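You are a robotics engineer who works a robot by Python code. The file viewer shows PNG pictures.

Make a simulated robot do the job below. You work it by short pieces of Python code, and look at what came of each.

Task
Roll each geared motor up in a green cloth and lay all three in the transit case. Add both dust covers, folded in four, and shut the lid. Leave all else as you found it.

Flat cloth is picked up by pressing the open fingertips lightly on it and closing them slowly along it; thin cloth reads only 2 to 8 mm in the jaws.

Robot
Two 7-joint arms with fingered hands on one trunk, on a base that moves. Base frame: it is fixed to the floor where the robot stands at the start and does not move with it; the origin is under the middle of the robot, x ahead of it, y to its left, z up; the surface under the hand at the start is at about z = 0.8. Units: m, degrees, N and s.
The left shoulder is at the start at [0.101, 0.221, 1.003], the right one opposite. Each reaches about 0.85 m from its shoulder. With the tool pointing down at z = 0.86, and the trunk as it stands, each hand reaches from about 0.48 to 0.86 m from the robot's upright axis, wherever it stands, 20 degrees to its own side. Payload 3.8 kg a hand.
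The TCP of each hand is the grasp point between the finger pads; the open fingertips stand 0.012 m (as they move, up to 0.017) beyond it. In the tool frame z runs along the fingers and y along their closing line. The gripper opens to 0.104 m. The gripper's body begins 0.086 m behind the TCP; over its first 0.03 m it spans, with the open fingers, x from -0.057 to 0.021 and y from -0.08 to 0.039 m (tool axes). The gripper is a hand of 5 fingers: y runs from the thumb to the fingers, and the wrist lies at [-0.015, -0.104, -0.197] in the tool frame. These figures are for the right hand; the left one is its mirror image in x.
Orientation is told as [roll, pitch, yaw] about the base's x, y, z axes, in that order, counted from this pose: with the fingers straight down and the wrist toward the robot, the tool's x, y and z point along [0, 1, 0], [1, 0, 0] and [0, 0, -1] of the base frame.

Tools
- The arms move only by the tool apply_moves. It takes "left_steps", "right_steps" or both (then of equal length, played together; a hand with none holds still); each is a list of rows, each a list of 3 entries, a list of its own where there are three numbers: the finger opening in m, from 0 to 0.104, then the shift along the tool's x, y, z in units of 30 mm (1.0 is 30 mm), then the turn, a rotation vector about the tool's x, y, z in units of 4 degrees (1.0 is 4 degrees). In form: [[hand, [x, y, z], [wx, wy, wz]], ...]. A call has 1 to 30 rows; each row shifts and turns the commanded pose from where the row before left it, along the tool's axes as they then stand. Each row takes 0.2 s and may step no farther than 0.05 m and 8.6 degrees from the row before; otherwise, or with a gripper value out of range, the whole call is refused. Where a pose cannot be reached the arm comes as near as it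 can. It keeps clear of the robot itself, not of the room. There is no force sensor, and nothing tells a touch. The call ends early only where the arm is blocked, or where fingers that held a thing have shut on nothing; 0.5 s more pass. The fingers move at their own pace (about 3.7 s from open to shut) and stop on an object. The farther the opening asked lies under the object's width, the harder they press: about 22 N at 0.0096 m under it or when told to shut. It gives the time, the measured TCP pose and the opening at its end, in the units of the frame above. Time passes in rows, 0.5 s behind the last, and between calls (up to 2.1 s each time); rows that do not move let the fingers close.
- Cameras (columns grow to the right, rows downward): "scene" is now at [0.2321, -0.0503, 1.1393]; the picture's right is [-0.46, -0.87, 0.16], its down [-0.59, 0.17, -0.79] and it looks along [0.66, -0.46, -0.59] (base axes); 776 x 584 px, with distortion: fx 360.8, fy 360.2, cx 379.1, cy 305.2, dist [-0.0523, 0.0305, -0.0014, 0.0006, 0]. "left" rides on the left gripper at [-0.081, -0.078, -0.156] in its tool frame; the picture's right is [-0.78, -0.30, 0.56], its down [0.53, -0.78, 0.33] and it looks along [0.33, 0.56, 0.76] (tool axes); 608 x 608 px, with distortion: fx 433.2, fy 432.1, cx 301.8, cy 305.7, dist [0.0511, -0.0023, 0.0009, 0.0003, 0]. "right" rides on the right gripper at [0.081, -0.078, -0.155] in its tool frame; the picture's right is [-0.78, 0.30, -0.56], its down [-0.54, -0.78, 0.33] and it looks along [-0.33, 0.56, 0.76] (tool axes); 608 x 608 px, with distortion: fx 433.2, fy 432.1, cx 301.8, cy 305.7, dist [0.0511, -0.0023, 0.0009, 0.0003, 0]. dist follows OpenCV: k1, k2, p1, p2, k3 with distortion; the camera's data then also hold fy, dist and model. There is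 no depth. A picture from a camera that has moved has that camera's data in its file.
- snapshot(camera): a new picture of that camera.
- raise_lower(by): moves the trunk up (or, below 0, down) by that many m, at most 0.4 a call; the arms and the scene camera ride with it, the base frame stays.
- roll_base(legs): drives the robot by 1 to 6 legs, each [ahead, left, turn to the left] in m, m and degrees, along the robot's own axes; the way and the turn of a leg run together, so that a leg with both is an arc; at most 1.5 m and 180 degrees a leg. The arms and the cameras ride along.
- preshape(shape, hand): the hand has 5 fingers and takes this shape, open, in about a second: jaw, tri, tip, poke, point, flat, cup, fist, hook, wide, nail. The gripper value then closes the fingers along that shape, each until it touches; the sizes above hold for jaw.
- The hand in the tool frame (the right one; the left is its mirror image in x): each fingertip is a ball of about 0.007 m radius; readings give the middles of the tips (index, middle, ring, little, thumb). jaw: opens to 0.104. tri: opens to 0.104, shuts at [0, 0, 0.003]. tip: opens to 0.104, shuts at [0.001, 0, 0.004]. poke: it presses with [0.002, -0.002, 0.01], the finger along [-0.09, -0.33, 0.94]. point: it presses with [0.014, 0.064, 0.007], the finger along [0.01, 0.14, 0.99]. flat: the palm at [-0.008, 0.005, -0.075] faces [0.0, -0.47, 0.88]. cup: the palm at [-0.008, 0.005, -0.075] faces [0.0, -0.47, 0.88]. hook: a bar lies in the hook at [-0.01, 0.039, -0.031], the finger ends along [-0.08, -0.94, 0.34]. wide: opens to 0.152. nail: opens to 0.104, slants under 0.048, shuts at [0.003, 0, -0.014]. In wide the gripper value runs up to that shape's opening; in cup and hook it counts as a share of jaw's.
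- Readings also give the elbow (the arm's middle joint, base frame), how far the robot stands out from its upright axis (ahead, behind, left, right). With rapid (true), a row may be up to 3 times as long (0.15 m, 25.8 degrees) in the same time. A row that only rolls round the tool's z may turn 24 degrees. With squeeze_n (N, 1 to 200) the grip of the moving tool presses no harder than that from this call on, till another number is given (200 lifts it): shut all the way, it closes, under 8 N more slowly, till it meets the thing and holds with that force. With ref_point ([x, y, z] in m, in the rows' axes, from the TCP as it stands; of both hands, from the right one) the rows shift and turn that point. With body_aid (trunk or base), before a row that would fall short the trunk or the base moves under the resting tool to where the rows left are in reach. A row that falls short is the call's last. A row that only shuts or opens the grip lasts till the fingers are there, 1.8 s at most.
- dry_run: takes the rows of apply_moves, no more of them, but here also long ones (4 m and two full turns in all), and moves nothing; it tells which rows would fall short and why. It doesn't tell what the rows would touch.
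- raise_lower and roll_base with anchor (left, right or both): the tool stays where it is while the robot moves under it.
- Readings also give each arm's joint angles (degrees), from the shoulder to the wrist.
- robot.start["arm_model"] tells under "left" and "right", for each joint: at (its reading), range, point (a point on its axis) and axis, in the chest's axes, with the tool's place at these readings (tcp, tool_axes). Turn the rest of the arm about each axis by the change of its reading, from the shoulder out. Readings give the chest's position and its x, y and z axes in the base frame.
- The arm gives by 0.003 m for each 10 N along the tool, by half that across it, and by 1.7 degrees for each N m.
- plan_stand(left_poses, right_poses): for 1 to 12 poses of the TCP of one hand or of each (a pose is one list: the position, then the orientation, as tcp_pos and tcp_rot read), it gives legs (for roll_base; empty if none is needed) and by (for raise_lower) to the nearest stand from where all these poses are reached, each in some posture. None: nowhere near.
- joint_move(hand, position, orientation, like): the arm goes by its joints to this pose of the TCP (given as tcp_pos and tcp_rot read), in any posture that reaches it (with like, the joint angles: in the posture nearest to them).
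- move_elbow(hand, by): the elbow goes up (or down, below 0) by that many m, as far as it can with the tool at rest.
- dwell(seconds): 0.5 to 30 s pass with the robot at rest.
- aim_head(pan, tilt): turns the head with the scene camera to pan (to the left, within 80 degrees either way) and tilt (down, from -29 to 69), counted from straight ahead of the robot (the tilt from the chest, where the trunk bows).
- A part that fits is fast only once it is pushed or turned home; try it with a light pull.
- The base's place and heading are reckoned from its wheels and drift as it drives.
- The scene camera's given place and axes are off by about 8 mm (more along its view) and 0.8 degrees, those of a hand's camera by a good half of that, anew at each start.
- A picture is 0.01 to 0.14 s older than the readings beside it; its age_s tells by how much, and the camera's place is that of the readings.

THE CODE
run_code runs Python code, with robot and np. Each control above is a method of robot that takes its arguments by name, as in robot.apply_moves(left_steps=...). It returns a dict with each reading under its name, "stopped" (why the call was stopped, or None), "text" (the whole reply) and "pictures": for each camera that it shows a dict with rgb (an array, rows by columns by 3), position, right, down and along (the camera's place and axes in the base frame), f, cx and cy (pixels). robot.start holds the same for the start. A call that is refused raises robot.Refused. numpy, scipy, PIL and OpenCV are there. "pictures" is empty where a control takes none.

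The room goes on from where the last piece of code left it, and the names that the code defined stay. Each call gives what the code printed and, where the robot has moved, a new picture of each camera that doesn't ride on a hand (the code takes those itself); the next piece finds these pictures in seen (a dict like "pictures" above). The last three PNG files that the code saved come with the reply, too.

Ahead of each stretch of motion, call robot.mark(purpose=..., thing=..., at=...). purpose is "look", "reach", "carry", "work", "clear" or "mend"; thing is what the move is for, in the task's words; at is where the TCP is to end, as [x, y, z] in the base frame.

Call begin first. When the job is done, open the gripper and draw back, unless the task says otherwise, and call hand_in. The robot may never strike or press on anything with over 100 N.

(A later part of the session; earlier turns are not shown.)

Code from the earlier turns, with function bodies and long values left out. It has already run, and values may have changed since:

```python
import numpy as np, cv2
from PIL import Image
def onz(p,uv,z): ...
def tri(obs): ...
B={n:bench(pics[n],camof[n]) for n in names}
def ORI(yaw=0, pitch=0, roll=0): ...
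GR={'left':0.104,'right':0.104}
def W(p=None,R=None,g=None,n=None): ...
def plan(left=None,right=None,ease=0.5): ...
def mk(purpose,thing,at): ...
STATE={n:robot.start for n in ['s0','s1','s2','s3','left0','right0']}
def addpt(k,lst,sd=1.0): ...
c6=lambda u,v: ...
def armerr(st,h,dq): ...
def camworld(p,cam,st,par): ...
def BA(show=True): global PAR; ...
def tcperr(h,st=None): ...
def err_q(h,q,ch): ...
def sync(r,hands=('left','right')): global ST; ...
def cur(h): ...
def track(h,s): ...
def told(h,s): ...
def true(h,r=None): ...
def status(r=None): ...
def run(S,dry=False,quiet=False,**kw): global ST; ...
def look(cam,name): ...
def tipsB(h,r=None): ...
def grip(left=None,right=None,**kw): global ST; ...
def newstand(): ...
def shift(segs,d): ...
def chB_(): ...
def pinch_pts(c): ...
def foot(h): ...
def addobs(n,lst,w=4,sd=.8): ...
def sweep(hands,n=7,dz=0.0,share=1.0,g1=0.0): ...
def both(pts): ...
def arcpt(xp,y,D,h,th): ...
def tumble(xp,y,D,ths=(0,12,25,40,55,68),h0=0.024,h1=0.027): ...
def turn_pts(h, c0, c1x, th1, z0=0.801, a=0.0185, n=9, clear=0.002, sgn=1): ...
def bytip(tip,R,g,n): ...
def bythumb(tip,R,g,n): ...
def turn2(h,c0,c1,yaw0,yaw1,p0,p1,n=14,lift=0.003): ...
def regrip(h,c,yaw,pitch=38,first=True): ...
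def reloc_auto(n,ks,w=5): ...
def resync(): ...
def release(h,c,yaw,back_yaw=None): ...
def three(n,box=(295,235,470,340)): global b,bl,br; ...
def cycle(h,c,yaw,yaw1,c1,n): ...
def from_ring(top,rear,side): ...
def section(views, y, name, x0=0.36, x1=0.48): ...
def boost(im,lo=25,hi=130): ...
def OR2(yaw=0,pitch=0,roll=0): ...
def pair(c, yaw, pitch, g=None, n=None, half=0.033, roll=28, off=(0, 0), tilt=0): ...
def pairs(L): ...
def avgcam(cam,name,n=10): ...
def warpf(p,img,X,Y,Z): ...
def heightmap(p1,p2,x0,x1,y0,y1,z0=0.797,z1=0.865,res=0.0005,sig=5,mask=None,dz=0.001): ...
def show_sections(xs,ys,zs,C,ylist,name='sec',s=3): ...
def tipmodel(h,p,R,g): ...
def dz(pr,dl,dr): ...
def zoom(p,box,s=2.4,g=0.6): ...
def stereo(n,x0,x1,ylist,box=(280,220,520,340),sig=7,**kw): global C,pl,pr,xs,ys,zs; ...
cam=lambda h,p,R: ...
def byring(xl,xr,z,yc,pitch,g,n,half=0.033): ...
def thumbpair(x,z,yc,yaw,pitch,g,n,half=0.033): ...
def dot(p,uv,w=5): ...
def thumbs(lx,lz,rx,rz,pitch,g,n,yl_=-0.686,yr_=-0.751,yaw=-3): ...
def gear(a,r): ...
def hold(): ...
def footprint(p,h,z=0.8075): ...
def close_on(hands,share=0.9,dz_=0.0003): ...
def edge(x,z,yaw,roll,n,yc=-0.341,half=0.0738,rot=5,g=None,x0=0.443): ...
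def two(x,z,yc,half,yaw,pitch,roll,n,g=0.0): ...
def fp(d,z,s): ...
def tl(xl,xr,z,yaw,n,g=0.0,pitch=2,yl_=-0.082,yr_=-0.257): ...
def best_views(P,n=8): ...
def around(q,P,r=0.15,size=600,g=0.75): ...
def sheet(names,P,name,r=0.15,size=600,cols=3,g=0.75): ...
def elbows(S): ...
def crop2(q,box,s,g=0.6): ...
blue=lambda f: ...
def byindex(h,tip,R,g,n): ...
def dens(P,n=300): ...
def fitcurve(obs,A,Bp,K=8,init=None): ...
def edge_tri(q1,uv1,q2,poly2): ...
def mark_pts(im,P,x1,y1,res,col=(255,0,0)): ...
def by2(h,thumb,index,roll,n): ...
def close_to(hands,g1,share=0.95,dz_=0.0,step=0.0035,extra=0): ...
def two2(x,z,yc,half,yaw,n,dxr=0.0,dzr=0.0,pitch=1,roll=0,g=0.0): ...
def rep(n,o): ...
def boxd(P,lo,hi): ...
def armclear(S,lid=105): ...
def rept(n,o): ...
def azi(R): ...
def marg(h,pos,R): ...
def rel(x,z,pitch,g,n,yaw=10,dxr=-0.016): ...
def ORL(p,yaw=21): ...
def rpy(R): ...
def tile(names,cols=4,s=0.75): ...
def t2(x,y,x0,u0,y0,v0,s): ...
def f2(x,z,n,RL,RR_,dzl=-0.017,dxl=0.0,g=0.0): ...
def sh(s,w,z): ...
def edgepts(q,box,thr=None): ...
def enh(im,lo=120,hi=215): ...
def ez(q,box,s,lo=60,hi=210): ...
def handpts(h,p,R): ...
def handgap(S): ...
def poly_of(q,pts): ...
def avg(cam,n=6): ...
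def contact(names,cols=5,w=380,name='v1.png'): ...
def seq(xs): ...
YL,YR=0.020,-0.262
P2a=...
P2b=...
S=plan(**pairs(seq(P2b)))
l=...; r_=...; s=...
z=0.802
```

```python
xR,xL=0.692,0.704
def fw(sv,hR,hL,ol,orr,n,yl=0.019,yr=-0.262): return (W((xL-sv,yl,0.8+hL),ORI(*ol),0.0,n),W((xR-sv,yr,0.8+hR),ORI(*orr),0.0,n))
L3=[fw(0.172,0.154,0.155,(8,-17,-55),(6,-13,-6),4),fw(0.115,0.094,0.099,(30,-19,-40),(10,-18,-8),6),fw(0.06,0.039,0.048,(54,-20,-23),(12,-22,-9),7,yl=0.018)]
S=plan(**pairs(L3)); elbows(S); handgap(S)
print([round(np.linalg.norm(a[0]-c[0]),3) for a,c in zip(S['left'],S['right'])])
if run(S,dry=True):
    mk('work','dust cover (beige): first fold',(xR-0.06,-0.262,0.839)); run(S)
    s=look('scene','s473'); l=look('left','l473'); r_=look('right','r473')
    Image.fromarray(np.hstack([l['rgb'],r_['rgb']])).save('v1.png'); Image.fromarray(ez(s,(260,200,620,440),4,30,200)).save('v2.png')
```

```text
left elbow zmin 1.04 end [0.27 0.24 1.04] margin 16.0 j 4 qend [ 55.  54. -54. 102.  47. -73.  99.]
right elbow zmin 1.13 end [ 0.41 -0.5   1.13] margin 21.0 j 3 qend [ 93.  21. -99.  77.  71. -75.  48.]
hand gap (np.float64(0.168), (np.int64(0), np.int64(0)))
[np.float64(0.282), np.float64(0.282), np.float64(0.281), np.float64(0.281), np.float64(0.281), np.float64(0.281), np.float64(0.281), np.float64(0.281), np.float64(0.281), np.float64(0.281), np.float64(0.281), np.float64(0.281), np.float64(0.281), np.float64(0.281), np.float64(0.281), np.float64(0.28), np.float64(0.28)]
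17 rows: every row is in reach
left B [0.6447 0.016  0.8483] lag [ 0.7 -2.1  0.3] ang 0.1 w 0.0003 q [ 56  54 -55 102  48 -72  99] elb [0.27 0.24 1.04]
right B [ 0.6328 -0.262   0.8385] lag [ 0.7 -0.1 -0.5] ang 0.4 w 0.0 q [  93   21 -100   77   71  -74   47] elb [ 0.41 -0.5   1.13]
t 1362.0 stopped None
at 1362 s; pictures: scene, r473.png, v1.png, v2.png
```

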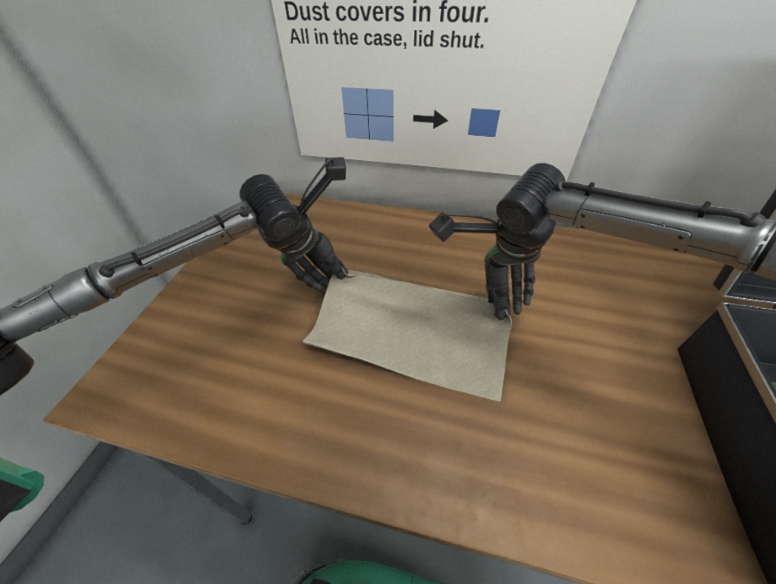

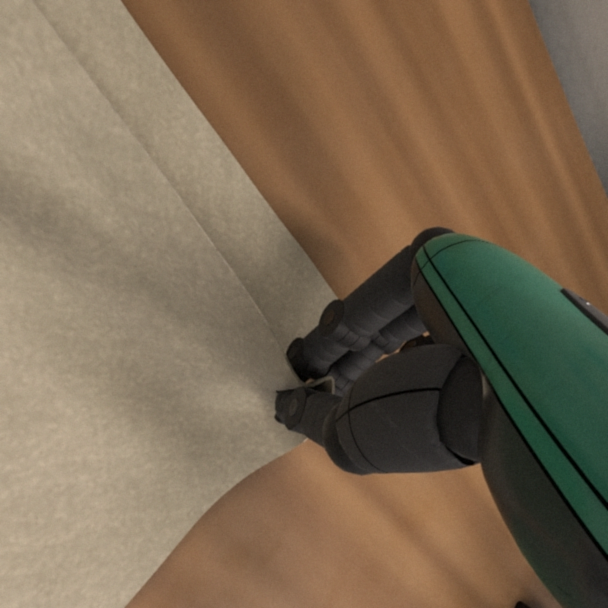

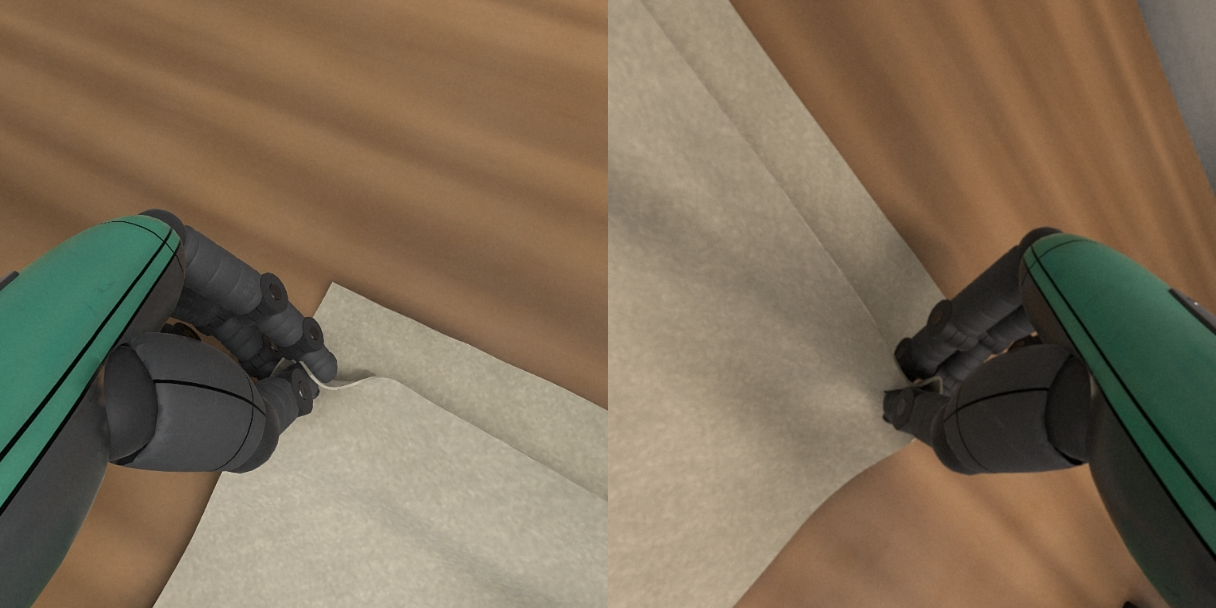

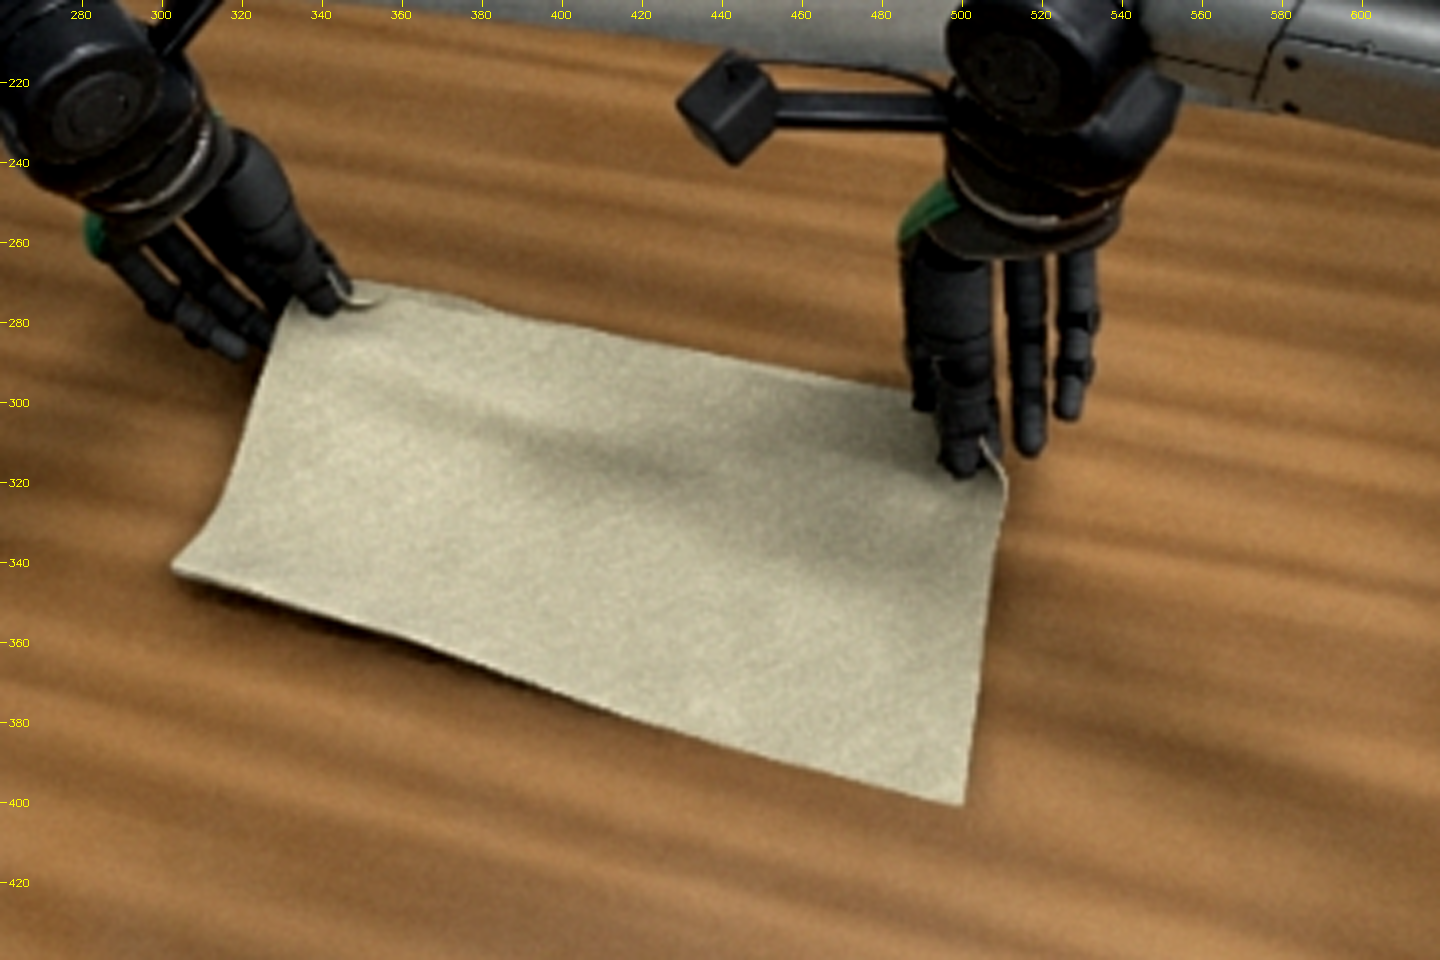

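```python
print('fold',[onz(s,u,zz).round(4).tolist() for u,zz in [((302.5,342),0.808),((360,359),0.808),((430,381),0.805),((501,401),0.803)]])
print('HL',onz(l,(332,282),0.802).round(4),tri([(l,(332,282)),(s,(346,269.5))]),'hem',[onz(l,u,0.802).round(3).tolist() for u in [(400,315),(470,344),(607,409)]])
print('hem r',[onz(r_,u,0.802).round(3).tolist() for u in [(122,0),(230,155),(335,295)]])
print('left side',[onz(l,u,0.805).round(3).tolist() for u in [(152,607),(185,555)]],'right side',[onz(r_,u,0.805).round(3).tolist() for u in [(125,607),(185,535)]])
Image.fromarray(np.hstack([ez(l,(230,270,450,450),4,30,220),ez(r_,(180,270,400,450),4,30,200)])).save('v1.png')
print(tipsB('left').round(4),tipsB('right').round(4))
```

```text
fold [[0.5163, 0.0433, 0.808], [0.507, -0.059, 0.808], [0.4959, -0.1723, 0.805], [0.4885, -0.2775, 0.803]]
HL [0.7052 0.0319 0.802 ] (array([0.7047, 0.0311, 0.8044]), [array([1., 0.]), array([-0.3,  0. ])]) hem [[0.703, -0.008, 0.802], [0.703, -0.046, 0.802], [0.7, -0.112, 0.802]]
hem r [[0.701, -0.103, 0.802], [0.696, -0.173, 0.802], [0.692, -0.263, 0.802]]
left side [[0.53, 0.042, 0.805], [0.555, 0.039, 0.805]] right side [[0.523, -0.278, 0.805], [0.557, -0.28, 0.805]]
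[[0.6561 0.0138 0.8472]
 [0.6415 0.0254 0.8394]
 [0.6265 0.0329 0.8352]
 [0.6141 0.0481 0.8405]
 [0.6474 0.0188 0.8483]] [[ 0.633  -0.2566  0.8315]
 [ 0.6333 -0.272   0.8391]
 [ 0.6385 -0.2893  0.843 ]
 [ 0.6479 -0.3003  0.8549]
 [ 0.6276 -0.2622  0.8371]]
at 1362 s; pictures: v1.png
```

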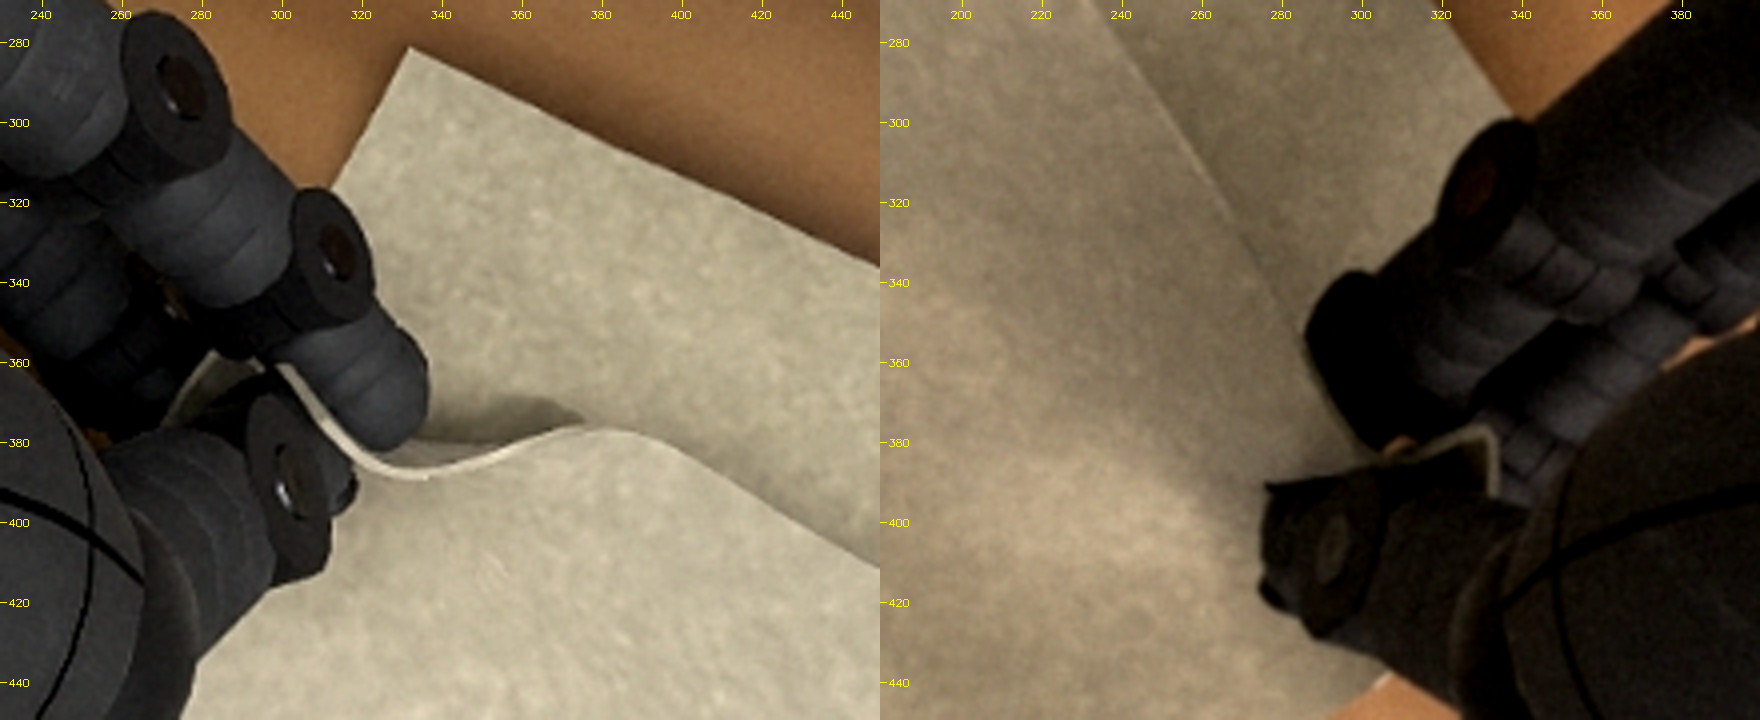

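```python
S=plan(left=[W((0.664,0.018,0.845),ORI(59,-20,-19),0.0,4)],right=[W((0.652,-0.262,0.856),ORI(12,-23,-9),0.0,4)])
mk('work','dust cover (beige): first fold',(0.652,-0.262,0.856)); run(S)
s=look('scene','s474'); l=look('left','l474'); r_=look('right','r474')
Image.fromarray(np.hstack([l['rgb'],r_['rgb']])).save('v1.png'); Image.fromarray(ez(s,(260,230,560,430),5,30,200)).save('v2.png')
```

```text
left B [0.6646 0.0158 0.846 ] lag [ 0.6 -2.2  1.1] ang 0.3 w 0.0003 q [ 59  48 -56  95  46 -79 101] elb [0.3  0.22 1.03]
right B [ 0.6524 -0.2621  0.8562] lag [ 0.3 -0.2  0.2] ang 0.4 w 0.0 q [ 94  19 -98  70  74 -75  42] elb [ 0.41 -0.49  1.13]
t 1363.4 stopped None
at 1363 s; pictures: scene, r474.png, v1.png, v2.png
```

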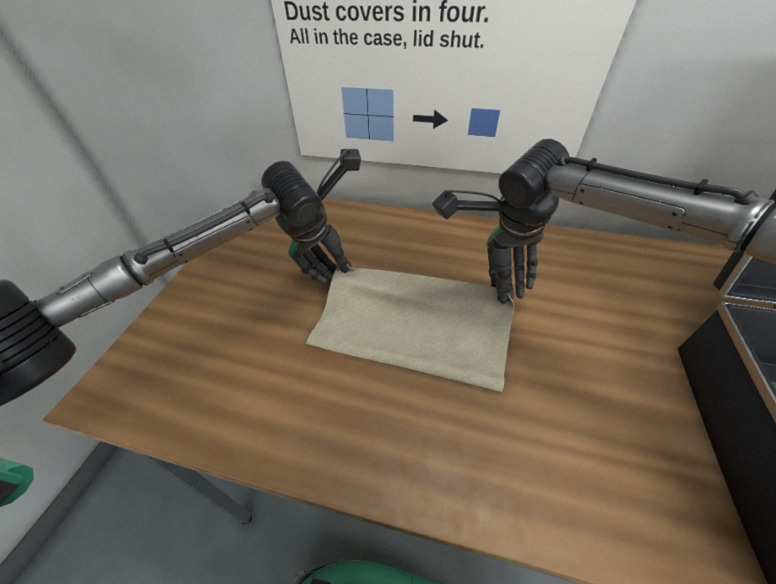

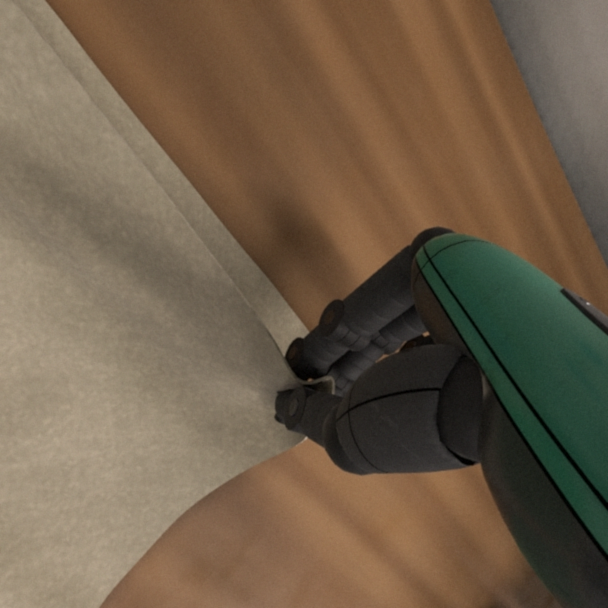

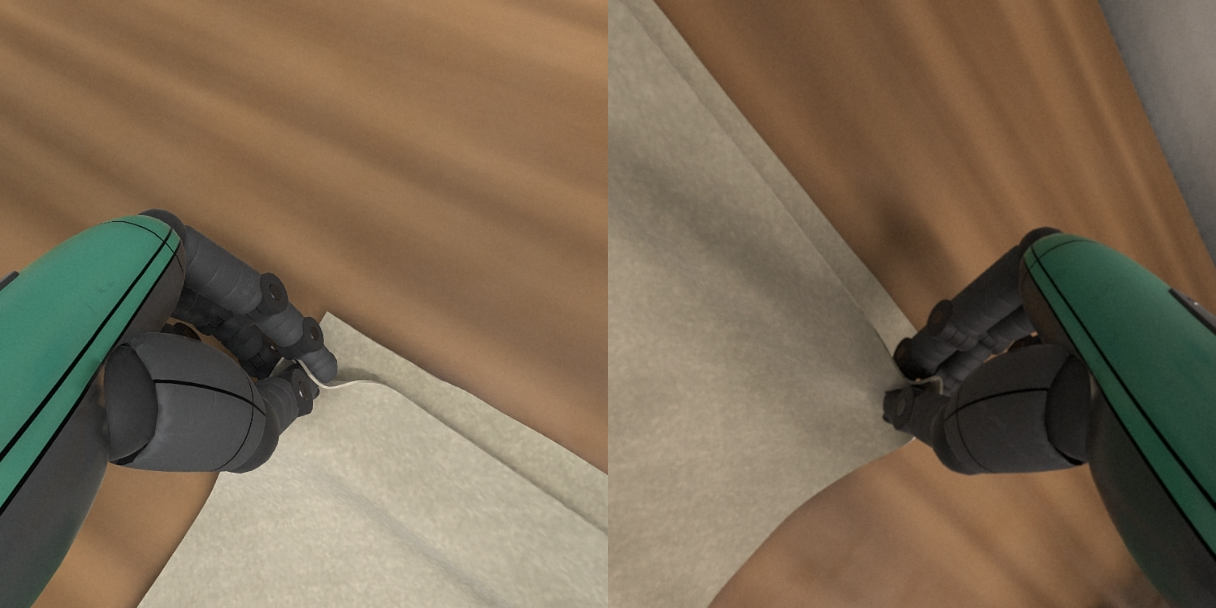

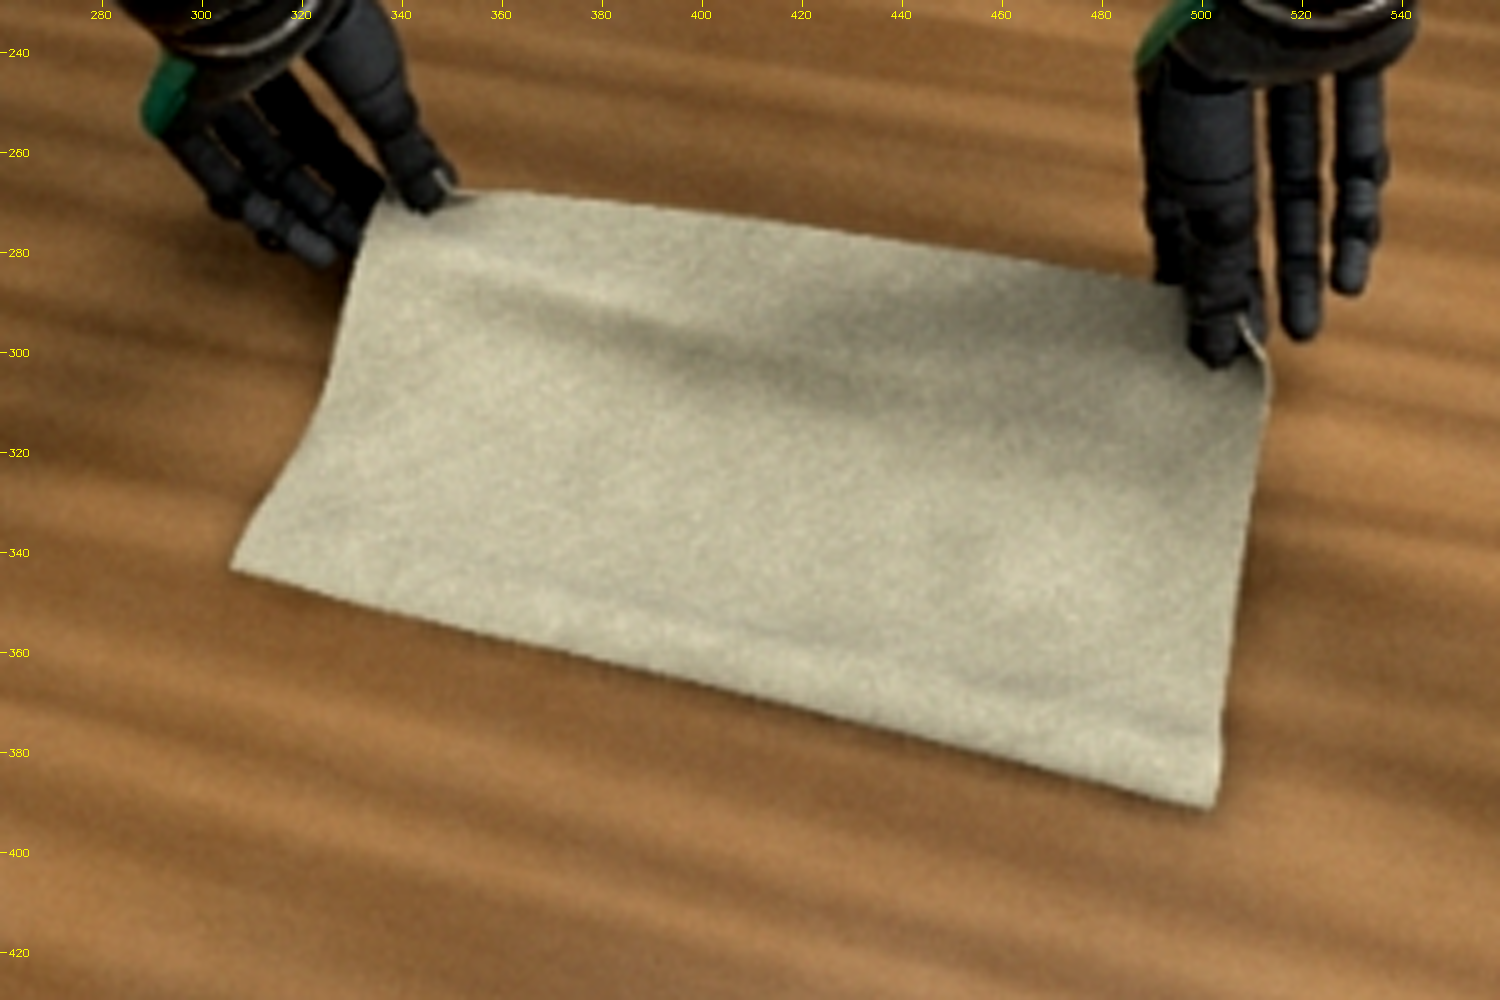

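```python
print('fold',[onz(s,u,zz).round(4).tolist() for u,zz in [((305.5,343),0.803),((360,357),0.803),((430,373),0.803),((502.5,391),0.803)]])
print('HL',onz(l,(327,312),0.802).round(4),'hem',[onz(l,u,0.802).round(3).tolist() for u in [(400,357),(470,392),(607,474)]])
print('hem r',[onz(r_,u,0.802).round(3).tolist() for u in [(45,0),(180,172),(308,330)]])
print('left side',[onz(l,u,0.805).round(3).tolist() for u in [(137,607),(175,552)]],'right side',[onz(r_,u,0.805).round(3).tolist() for u in [(99,607),(150,547)]])
eL=[(325,386),(350,381),(385,385),(450,424),(530,479),(607,533)]
for uv in [(380,270),(400,272),(415,274)]: print(uv,edge_tri(s,uv,l,eL))
eR=[(15,0),(100,107),(200,237),(255,315),(290,368)]
for uv in [(430,277),(460,282),(485,286)]: print(uv,edge_tri(s,uv,r_,eR))
```

```text
fold [[0.5189, 0.0398, 0.803], [0.514, -0.0567, 0.803], [0.5111, -0.1701, 0.803], [0.5056, -0.2791, 0.803]]
HL [0.7044 0.032  0.802 ] hem [[0.702, -0.012, 0.802], [0.703, -0.048, 0.802], [0.7, -0.111, 0.802]]
hem r [[0.702, -0.086, 0.802], [0.697, -0.165, 0.802], [0.692, -0.273, 0.802]]
left side [[0.54, 0.041, 0.805], [0.568, 0.038, 0.805]] right side [[0.531, -0.279, 0.805], [0.56, -0.281, 0.805]]
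(380, 270) (array([ 0.6818, -0.0466,  0.8394]), np.float64(0.2))
(400, 272) (array([ 0.678 , -0.0848,  0.8457]), np.float64(0.1))
(415, 274) (array([ 0.6795, -0.1065,  0.8398]), np.float64(29.2))
(430, 277) (array([ 0.673 , -0.1393,  0.8497]), np.float64(0.5))
(460, 282) (array([ 0.6657, -0.1912,  0.8559]), np.float64(0.4))
(485, 286) (array([ 0.6569, -0.2319,  0.8641]), np.float64(0.1))
at 1363 s; pictures: none, as the robot has not moved
```

```python
S=plan(left=[W((0.679,0.018,0.83),ORI(64,-20,-14),0.0,3),W((0.686,0.018,0.8185),ORI(67,-19,-10),0.0,3)],
       right=[W((0.662,-0.262,0.834),ORI(13,-23,-6),0.0,3),W((0.667,-0.262,0.8175),ORI(14,-22,-3),0.0,3)])
mk('work','dust cover (beige): first fold',(0.667,-0.262,0.8175)); run(S)
s=look('scene','s475'); l=look('left','l475'); r_=look('right','r475')
Image.fromarray(np.hstack([l['rgb'],r_['rgb']])).save('v1.png'); Image.fromarray(ez(s,(260,230,560,430),5,30,200)).save('v2.png')
print(tipsB('left').round(4),tipsB('right').round(4))
```

```text
left B [0.6864 0.0154 0.8191] lag [ 0.4 -2.6  0.6] ang 0.3 w 0.0003 q [ 64  37 -59  80  43 -87 103] elb [0.34 0.17 1.03]
right B [ 0.6677 -0.262   0.8172] lag [ 0.6 -0.1 -0.2] ang 0.2 w 0.0 q [ 88  19 -96  64  75 -68  35] elb [ 0.41 -0.49  1.11]
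t 1365.1 stopped None
[[0.6976 0.0161 0.8158]
 [0.6796 0.0246 0.8124]
 [0.6628 0.0287 0.8119]
 [0.6487 0.0399 0.8214]
 [0.6884 0.0188 0.8191]] [[ 0.6676 -0.256   0.8108]
 [ 0.6686 -0.272   0.8167]
 [ 0.6745 -0.2894  0.8189]
 [ 0.6846 -0.3011  0.8294]
 [ 0.6626 -0.2622  0.8159]]
at 1365 s; pictures: scene, r475.png, v1.png, v2.png
```

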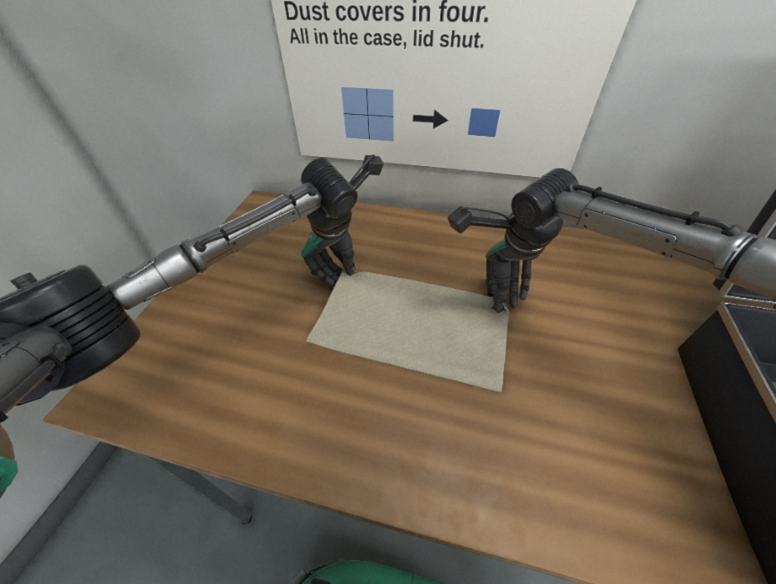

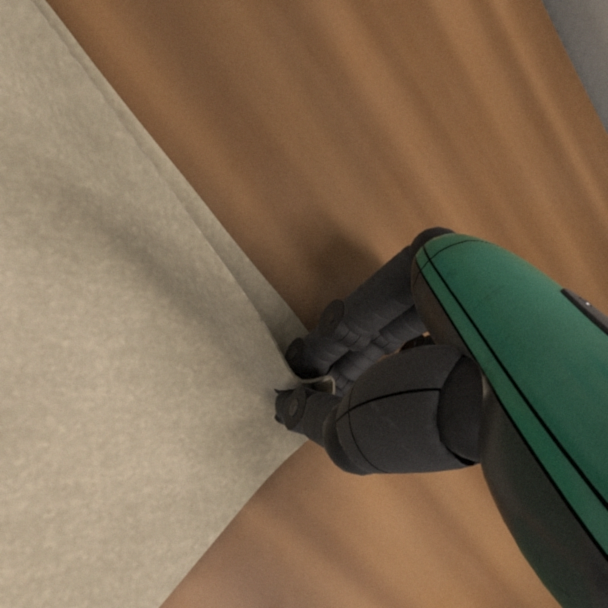

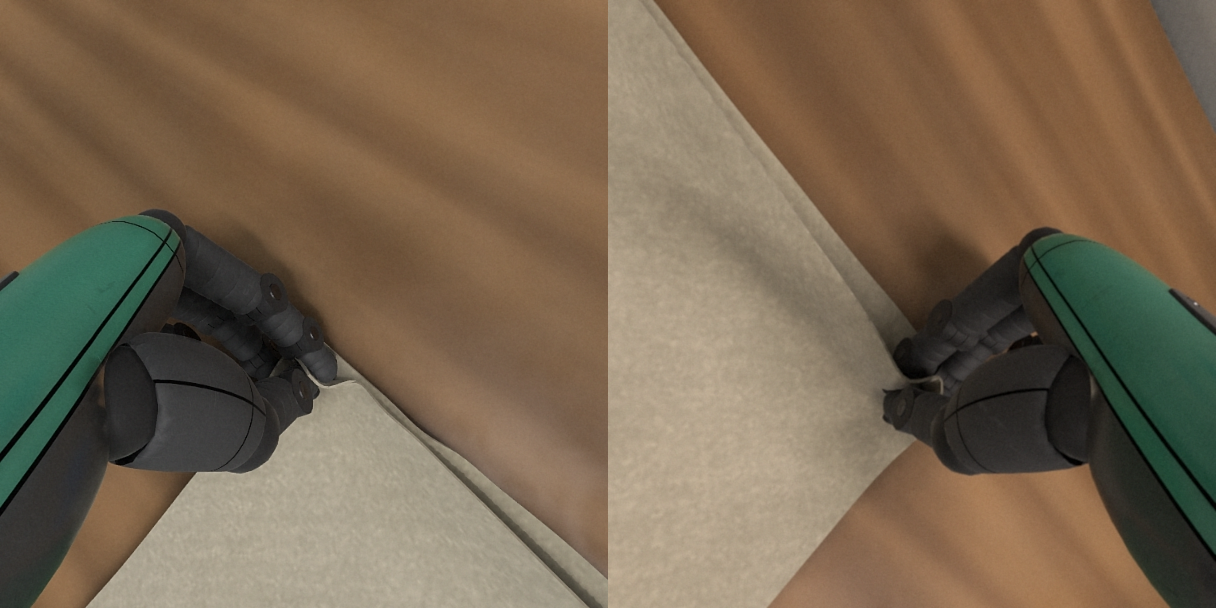

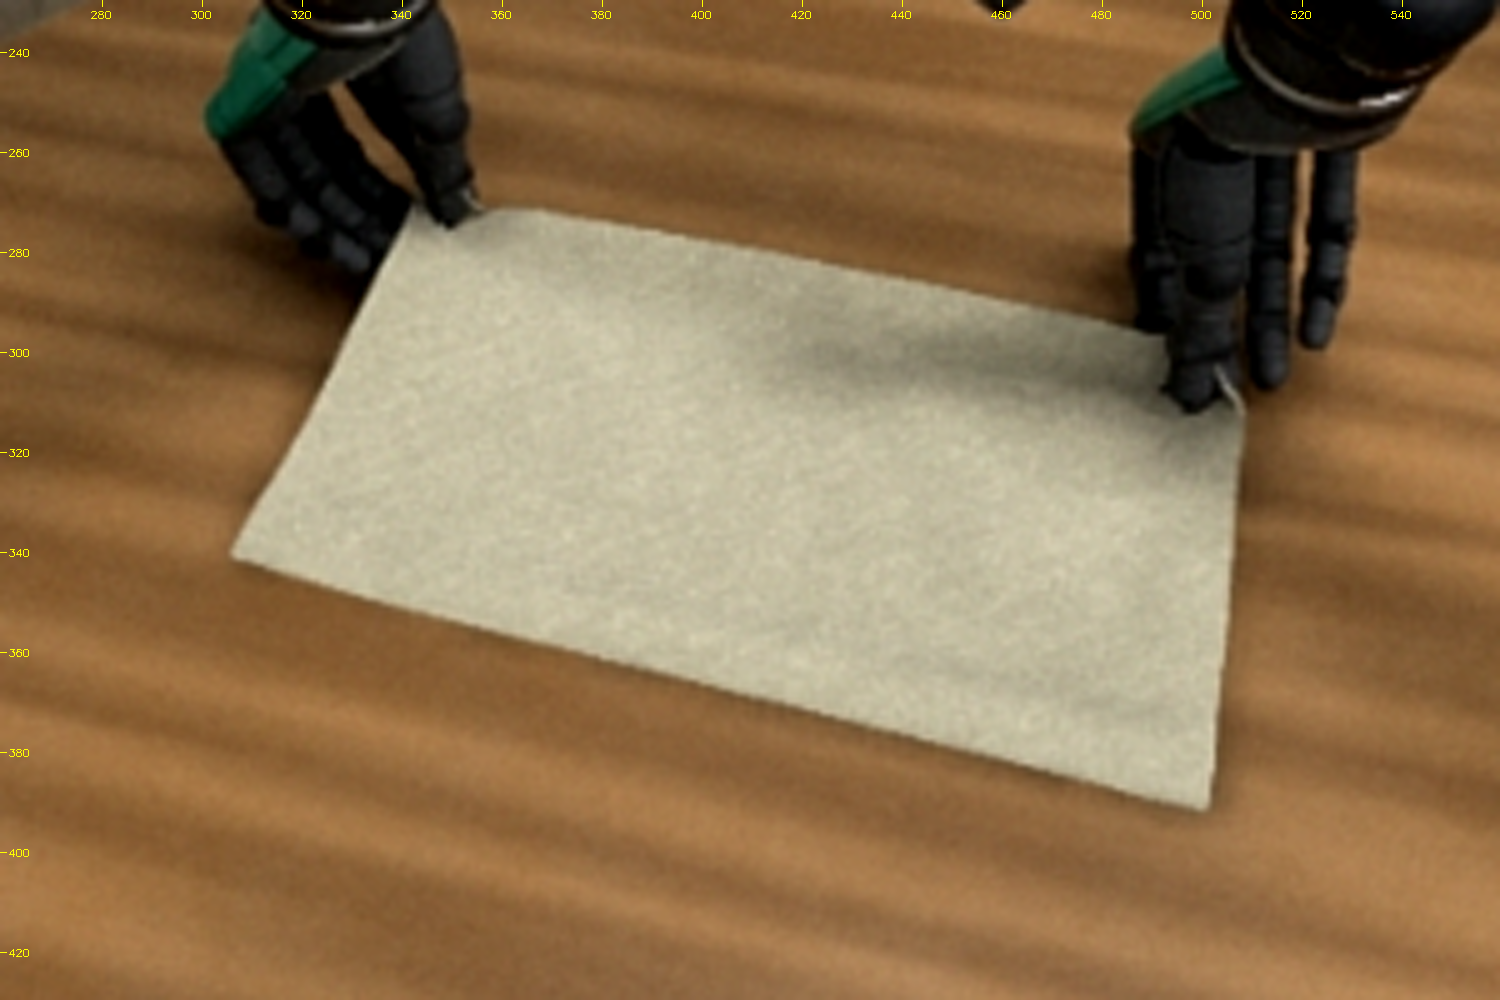

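```python
def thumbtip(h):
    p,R=cur(h); return p+R@np.array([0,-(GR[h]/2+0.0075),0.003])
tl,tr=thumbtip('left'),thumbtip('right'); print(tl,tr)
L=[(bythumb(tl+[0.001,0.002,0.0],ORI(67,-12,-8),0.014,3),bythumb(tr+[0.002,0,0.0],ORI(14,-13,-1),0.014,3)),
   (bythumb(tl+[0.003,0.007,-0.002],ORI(66,-3,-5),0.032,4),bythumb(tr+[0.008,-0.001,-0.002],ORI(14,-2,0),0.032,4)),
   (bythumb(tl+[0.008,0.016,-0.003],ORI(65,0,-4),0.044,3),bythumb(tr+[0.022,-0.004,-0.003],ORI(14,1,0),0.044,3))]
S=plan(**pairs(L))
for h in S: print(h,[tipmodel(h,*a)[:,2].min().round(4) for a in S[h]],[tipmodel(h,*a)[4,2].round(4) for a in S[h]])
elbows(S)
if run(S,dry=True):
    mk('clear','dust cover (beige): let the corners go',S['right'][-1][0]); run(S)
    s=look('scene','s476'); l=look('left','l476'); r_=look('right','r476')
    Image.fromarray(np.hstack([l['rgb'],r_['rgb']])).save('v1.png'); Image.fromarray(ez(s,(260,230,560,430),5,30,200)).save('v2.png')
```

```text
[0.68291065 0.01054649 0.8181112 ] [ 0.65916189 -0.26395275  0.81752796]
left [np.float64(0.8102), np.float64(0.8098), np.float64(0.8097), np.float64(0.8099), np.float64(0.8103), np.float64(0.8109), np.float64(0.8117), np.float64(0.8122), np.float64(0.8127), np.float64(0.8133)] [np.float64(0.8184), np.float64(0.8183), np.float64(0.8182), np.float64(0.8179), np.float64(0.8175), np.float64(0.8169), np.float64(0.8161), np.float64(0.8158), np.float64(0.8155), np.float64(0.8151)]
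right [np.float64(0.8103), np.float64(0.81), np.float64(0.81), np.float64(0.8103), np.float64(0.811), np.float64(0.8118), np.float64(0.8129), np.float64(0.8134), np.float64(0.814), np.float64(0.8145)] [np.float64(0.8179), np.float64(0.8178), np.float64(0.8176), np.float64(0.8173), np.float64(0.8169), np.float64(0.8164), np.float64(0.8155), np.float64(0.8153), np.float64(0.815), np.float64(0.8145)]
left elbow zmin 1.03 end [0.36 0.15 1.04] margin 22.0 j 5 qend [ 70.  33. -70.  74.  30. -92. 104.]
right elbow zmin 1.09 end [ 0.39 -0.53  1.09] margin 43.0 j 1 qend [ 85.  28. -96.  78.  51. -49.  52.]
10 rows: every row is in reach
left B [0.7043 0.0519 0.8188] lag [ 1.1 -1.4  0.7] ang 0.1 w 0.0422 q [ 70  33 -70  75  30 -93 104] elb [0.36 0.15 1.04]
right B [ 0.7099 -0.2612  0.8177] lag [ 0.3 -0.5 -0. ] ang 0.2 w 0.0422 q [  88   28 -100   78   54  -47   53] elb [ 0.39 -0.54  1.1 ]
t 1367.4 stopped None
at 1367 s; pictures: scene, r476.png, v1.png, v2.png
```

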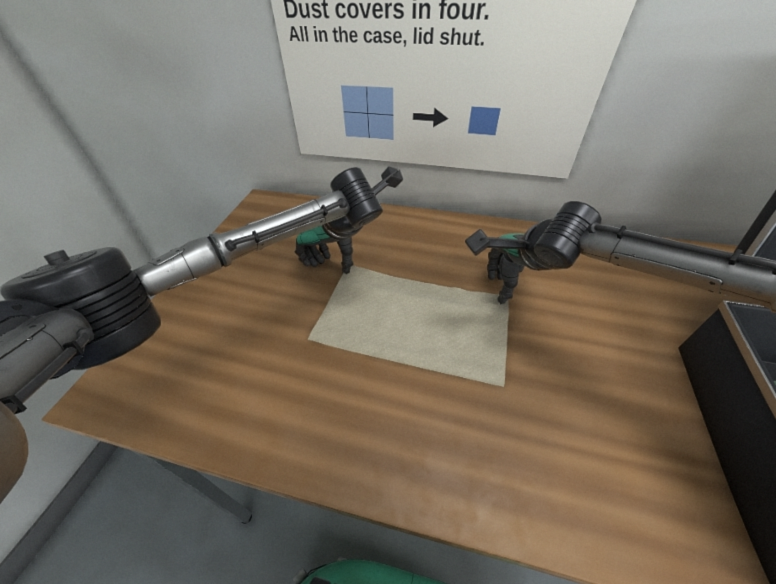

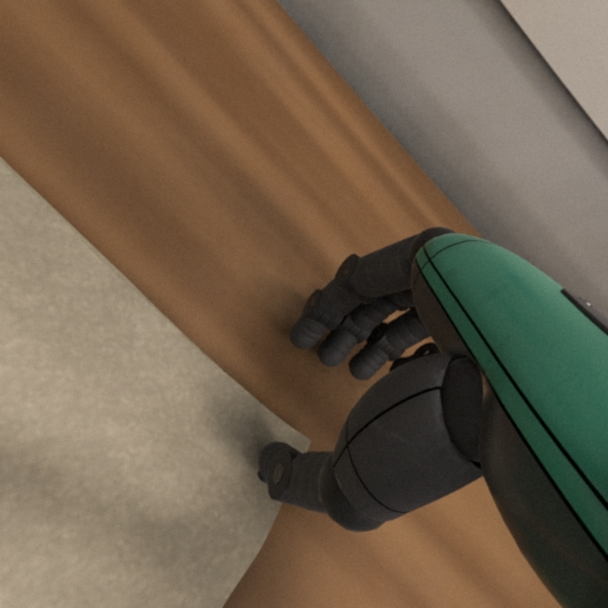

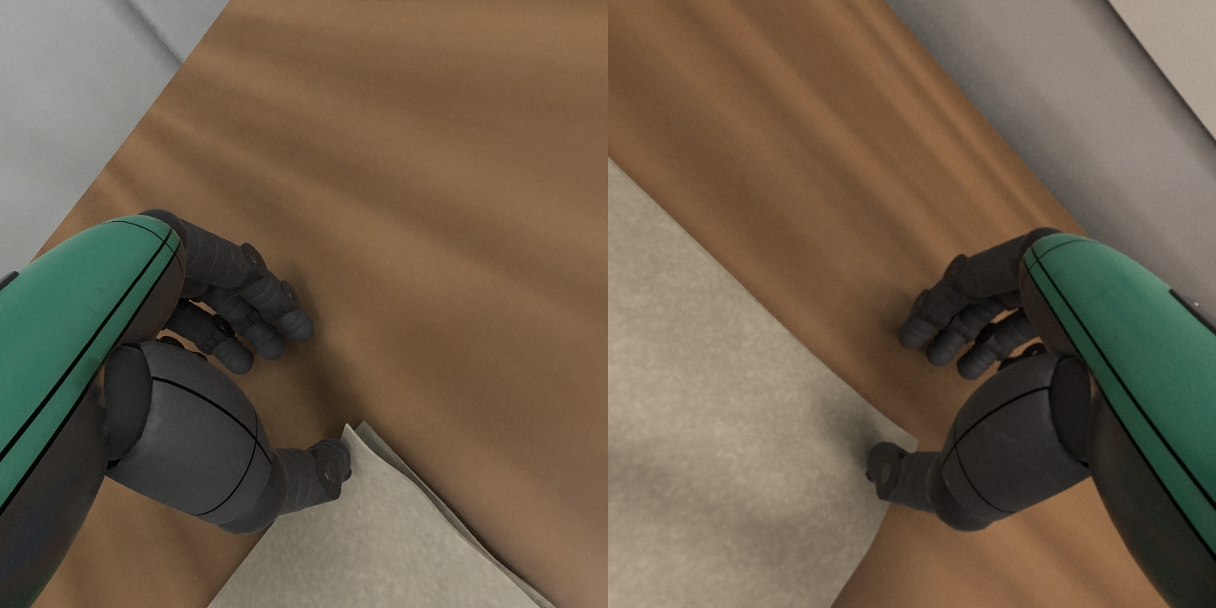

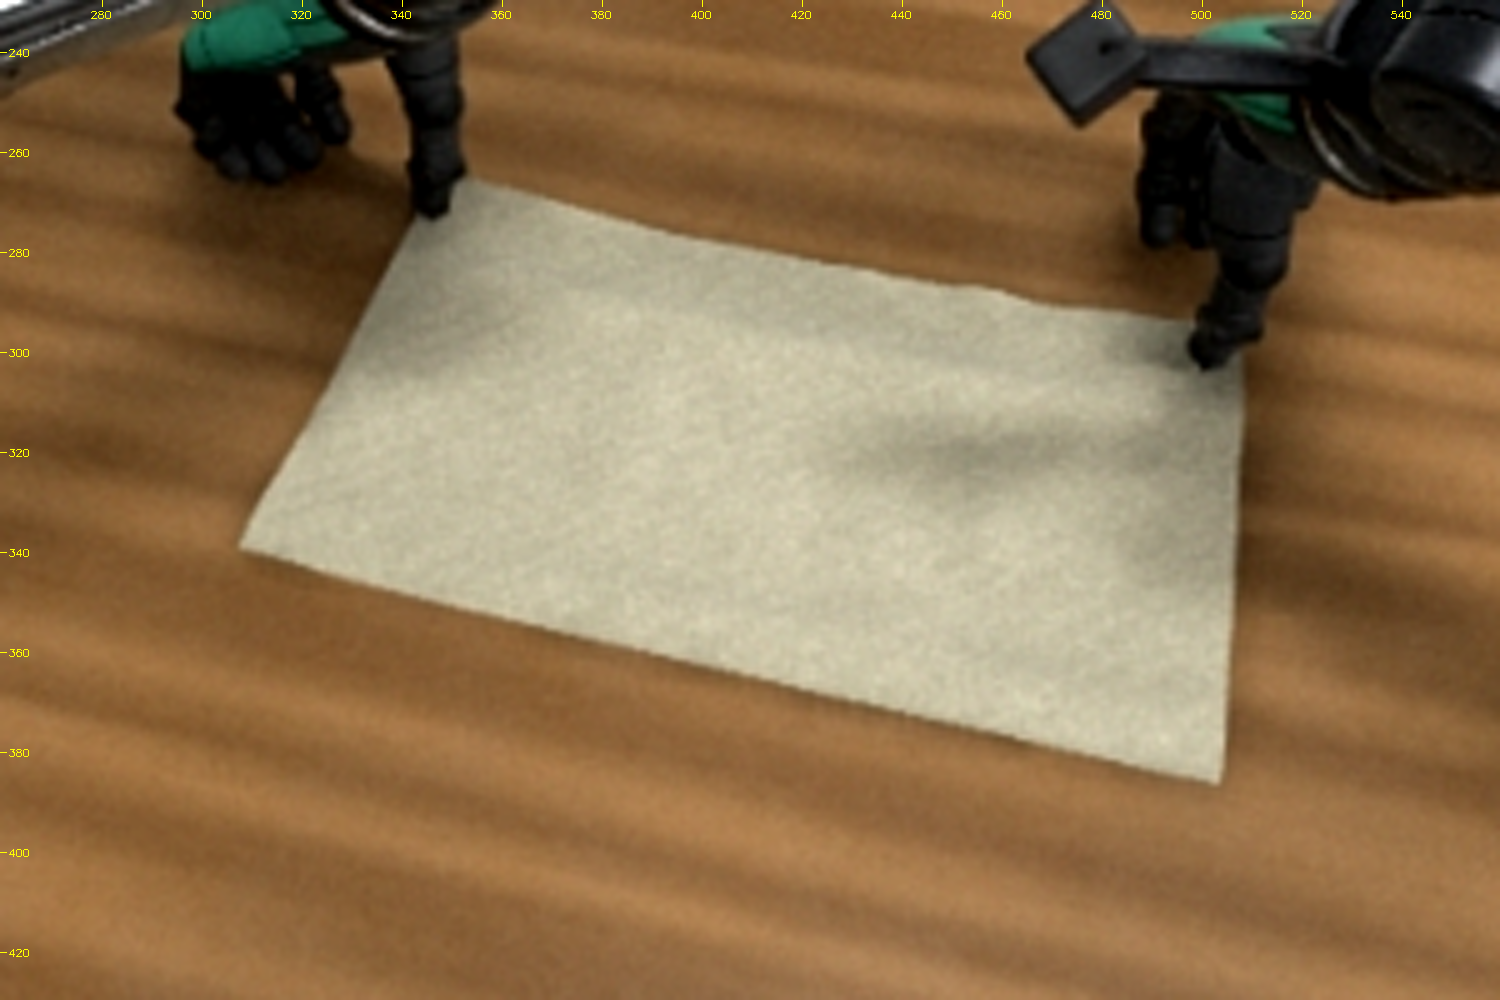

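```python
ims=[]
for k,box in [('s414',(200,130,470,330)),('s416',(200,130,470,330)),('s419',(200,130,470,330)),('s420',(200,130,470,330)),('s421',(300,60,570,260)),('s422',(380,60,650,260)),('s423',(380,60,650,260)),('s424',(380,80,650,280)),('s428',(340,100,610,300))]:
    im=ez(B[k],box,2,20,200); cv2.putText(im,k,(30,390),0,0.6,(255,255,0),2); ims.append(im)
Image.fromarray(np.vstack([np.hstack(ims[i:i+3]) for i in (0,3,6)])).save('v1.png')
ims=[cv2.putText(cv2.resize(B[k]['rgb'],(456,456)),k,(10,20),0,0.6,(255,255,0),2) for k in ('r414','r415','r416','r417','r418','r419','r420','r421') if k in B]
while len(ims)%4: ims.append(np.zeros_like(ims[0]))
Image.fromarray(np.vstack([np.hstack(ims[i:i+4]) for i in range(0,len(ims),4)])).save('v2.png')
for k in ('s414','s415','s416','s417','s418','s419','s420','s421','s422','s423','s424','s425','s426'):
    st=STATE[k]; p,R=true('right',st)[:2]; print(k,p.round(4),'w',st['right_width'],'y',R[:,1].round(2),'z',R[:,2].round(2))
```

```text
s414 [ 0.6161 -0.2491  0.8134] w 0.0832 y [0.08 1.   0.01] z [ 0.    0.01 -1.  ]
s415 [ 0.6162 -0.2486  0.8138] w 0.0399 y [0.08 1.   0.01] z [ 0.    0.01 -1.  ]
s416 [ 0.6165 -0.2494  0.8125] w 0.0185 y [ 0.08  1.   -0.02] z [ 0.   -0.02 -1.  ]
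s417 [ 0.6166 -0.248   0.8134] w 0.0591 y [ 0.08  1.   -0.  ] z [ 0. -0. -1.]
s418 [ 0.6169 -0.2483  0.813 ] w 0.0251 y [ 0.08  1.   -0.  ] z [ 0. -0. -1.]
s419 [ 0.6173 -0.2483  0.814 ] w 0.0092 y [ 0.08  1.   -0.  ] z [ 0. -0. -1.]
s420 [ 0.6174 -0.2471  0.8872] w 0.0066 y [ 0.08  1.   -0.  ] z [ 0. -0. -1.]
s421 [ 0.5563 -0.3997  1.092 ] w 0.0063 y [0.74 0.67 0.01] z [ 0.01  0.01 -1.  ]
s422 [ 0.4028 -0.9341  0.9927] w 0.0063 y [ 0.93  0.36 -0.01] z [-0.01 -0.   -1.  ]
s423 [ 0.4812 -0.9326  0.929 ] w 0.0063 y [ 0.87  0.33 -0.37] z [-0.39 -0.   -0.92]
s424 [ 0.5494 -0.9318  0.8307] w 0.0063 y [ 0.86  0.29 -0.42] z [-0.44 -0.   -0.9 ]
s425 [ 0.5494 -0.9318  0.8307] w 0.0063 y [ 0.86  0.29 -0.42] z [-0.44 -0.   -0.9 ]
s426 [ 0.5655 -0.931   0.8348] w 0.0482 y [ 0.96  0.16 -0.22] z [-0.22 -0.01 -0.97]
at 1367 s; pictures: v1.png, v2.png
```

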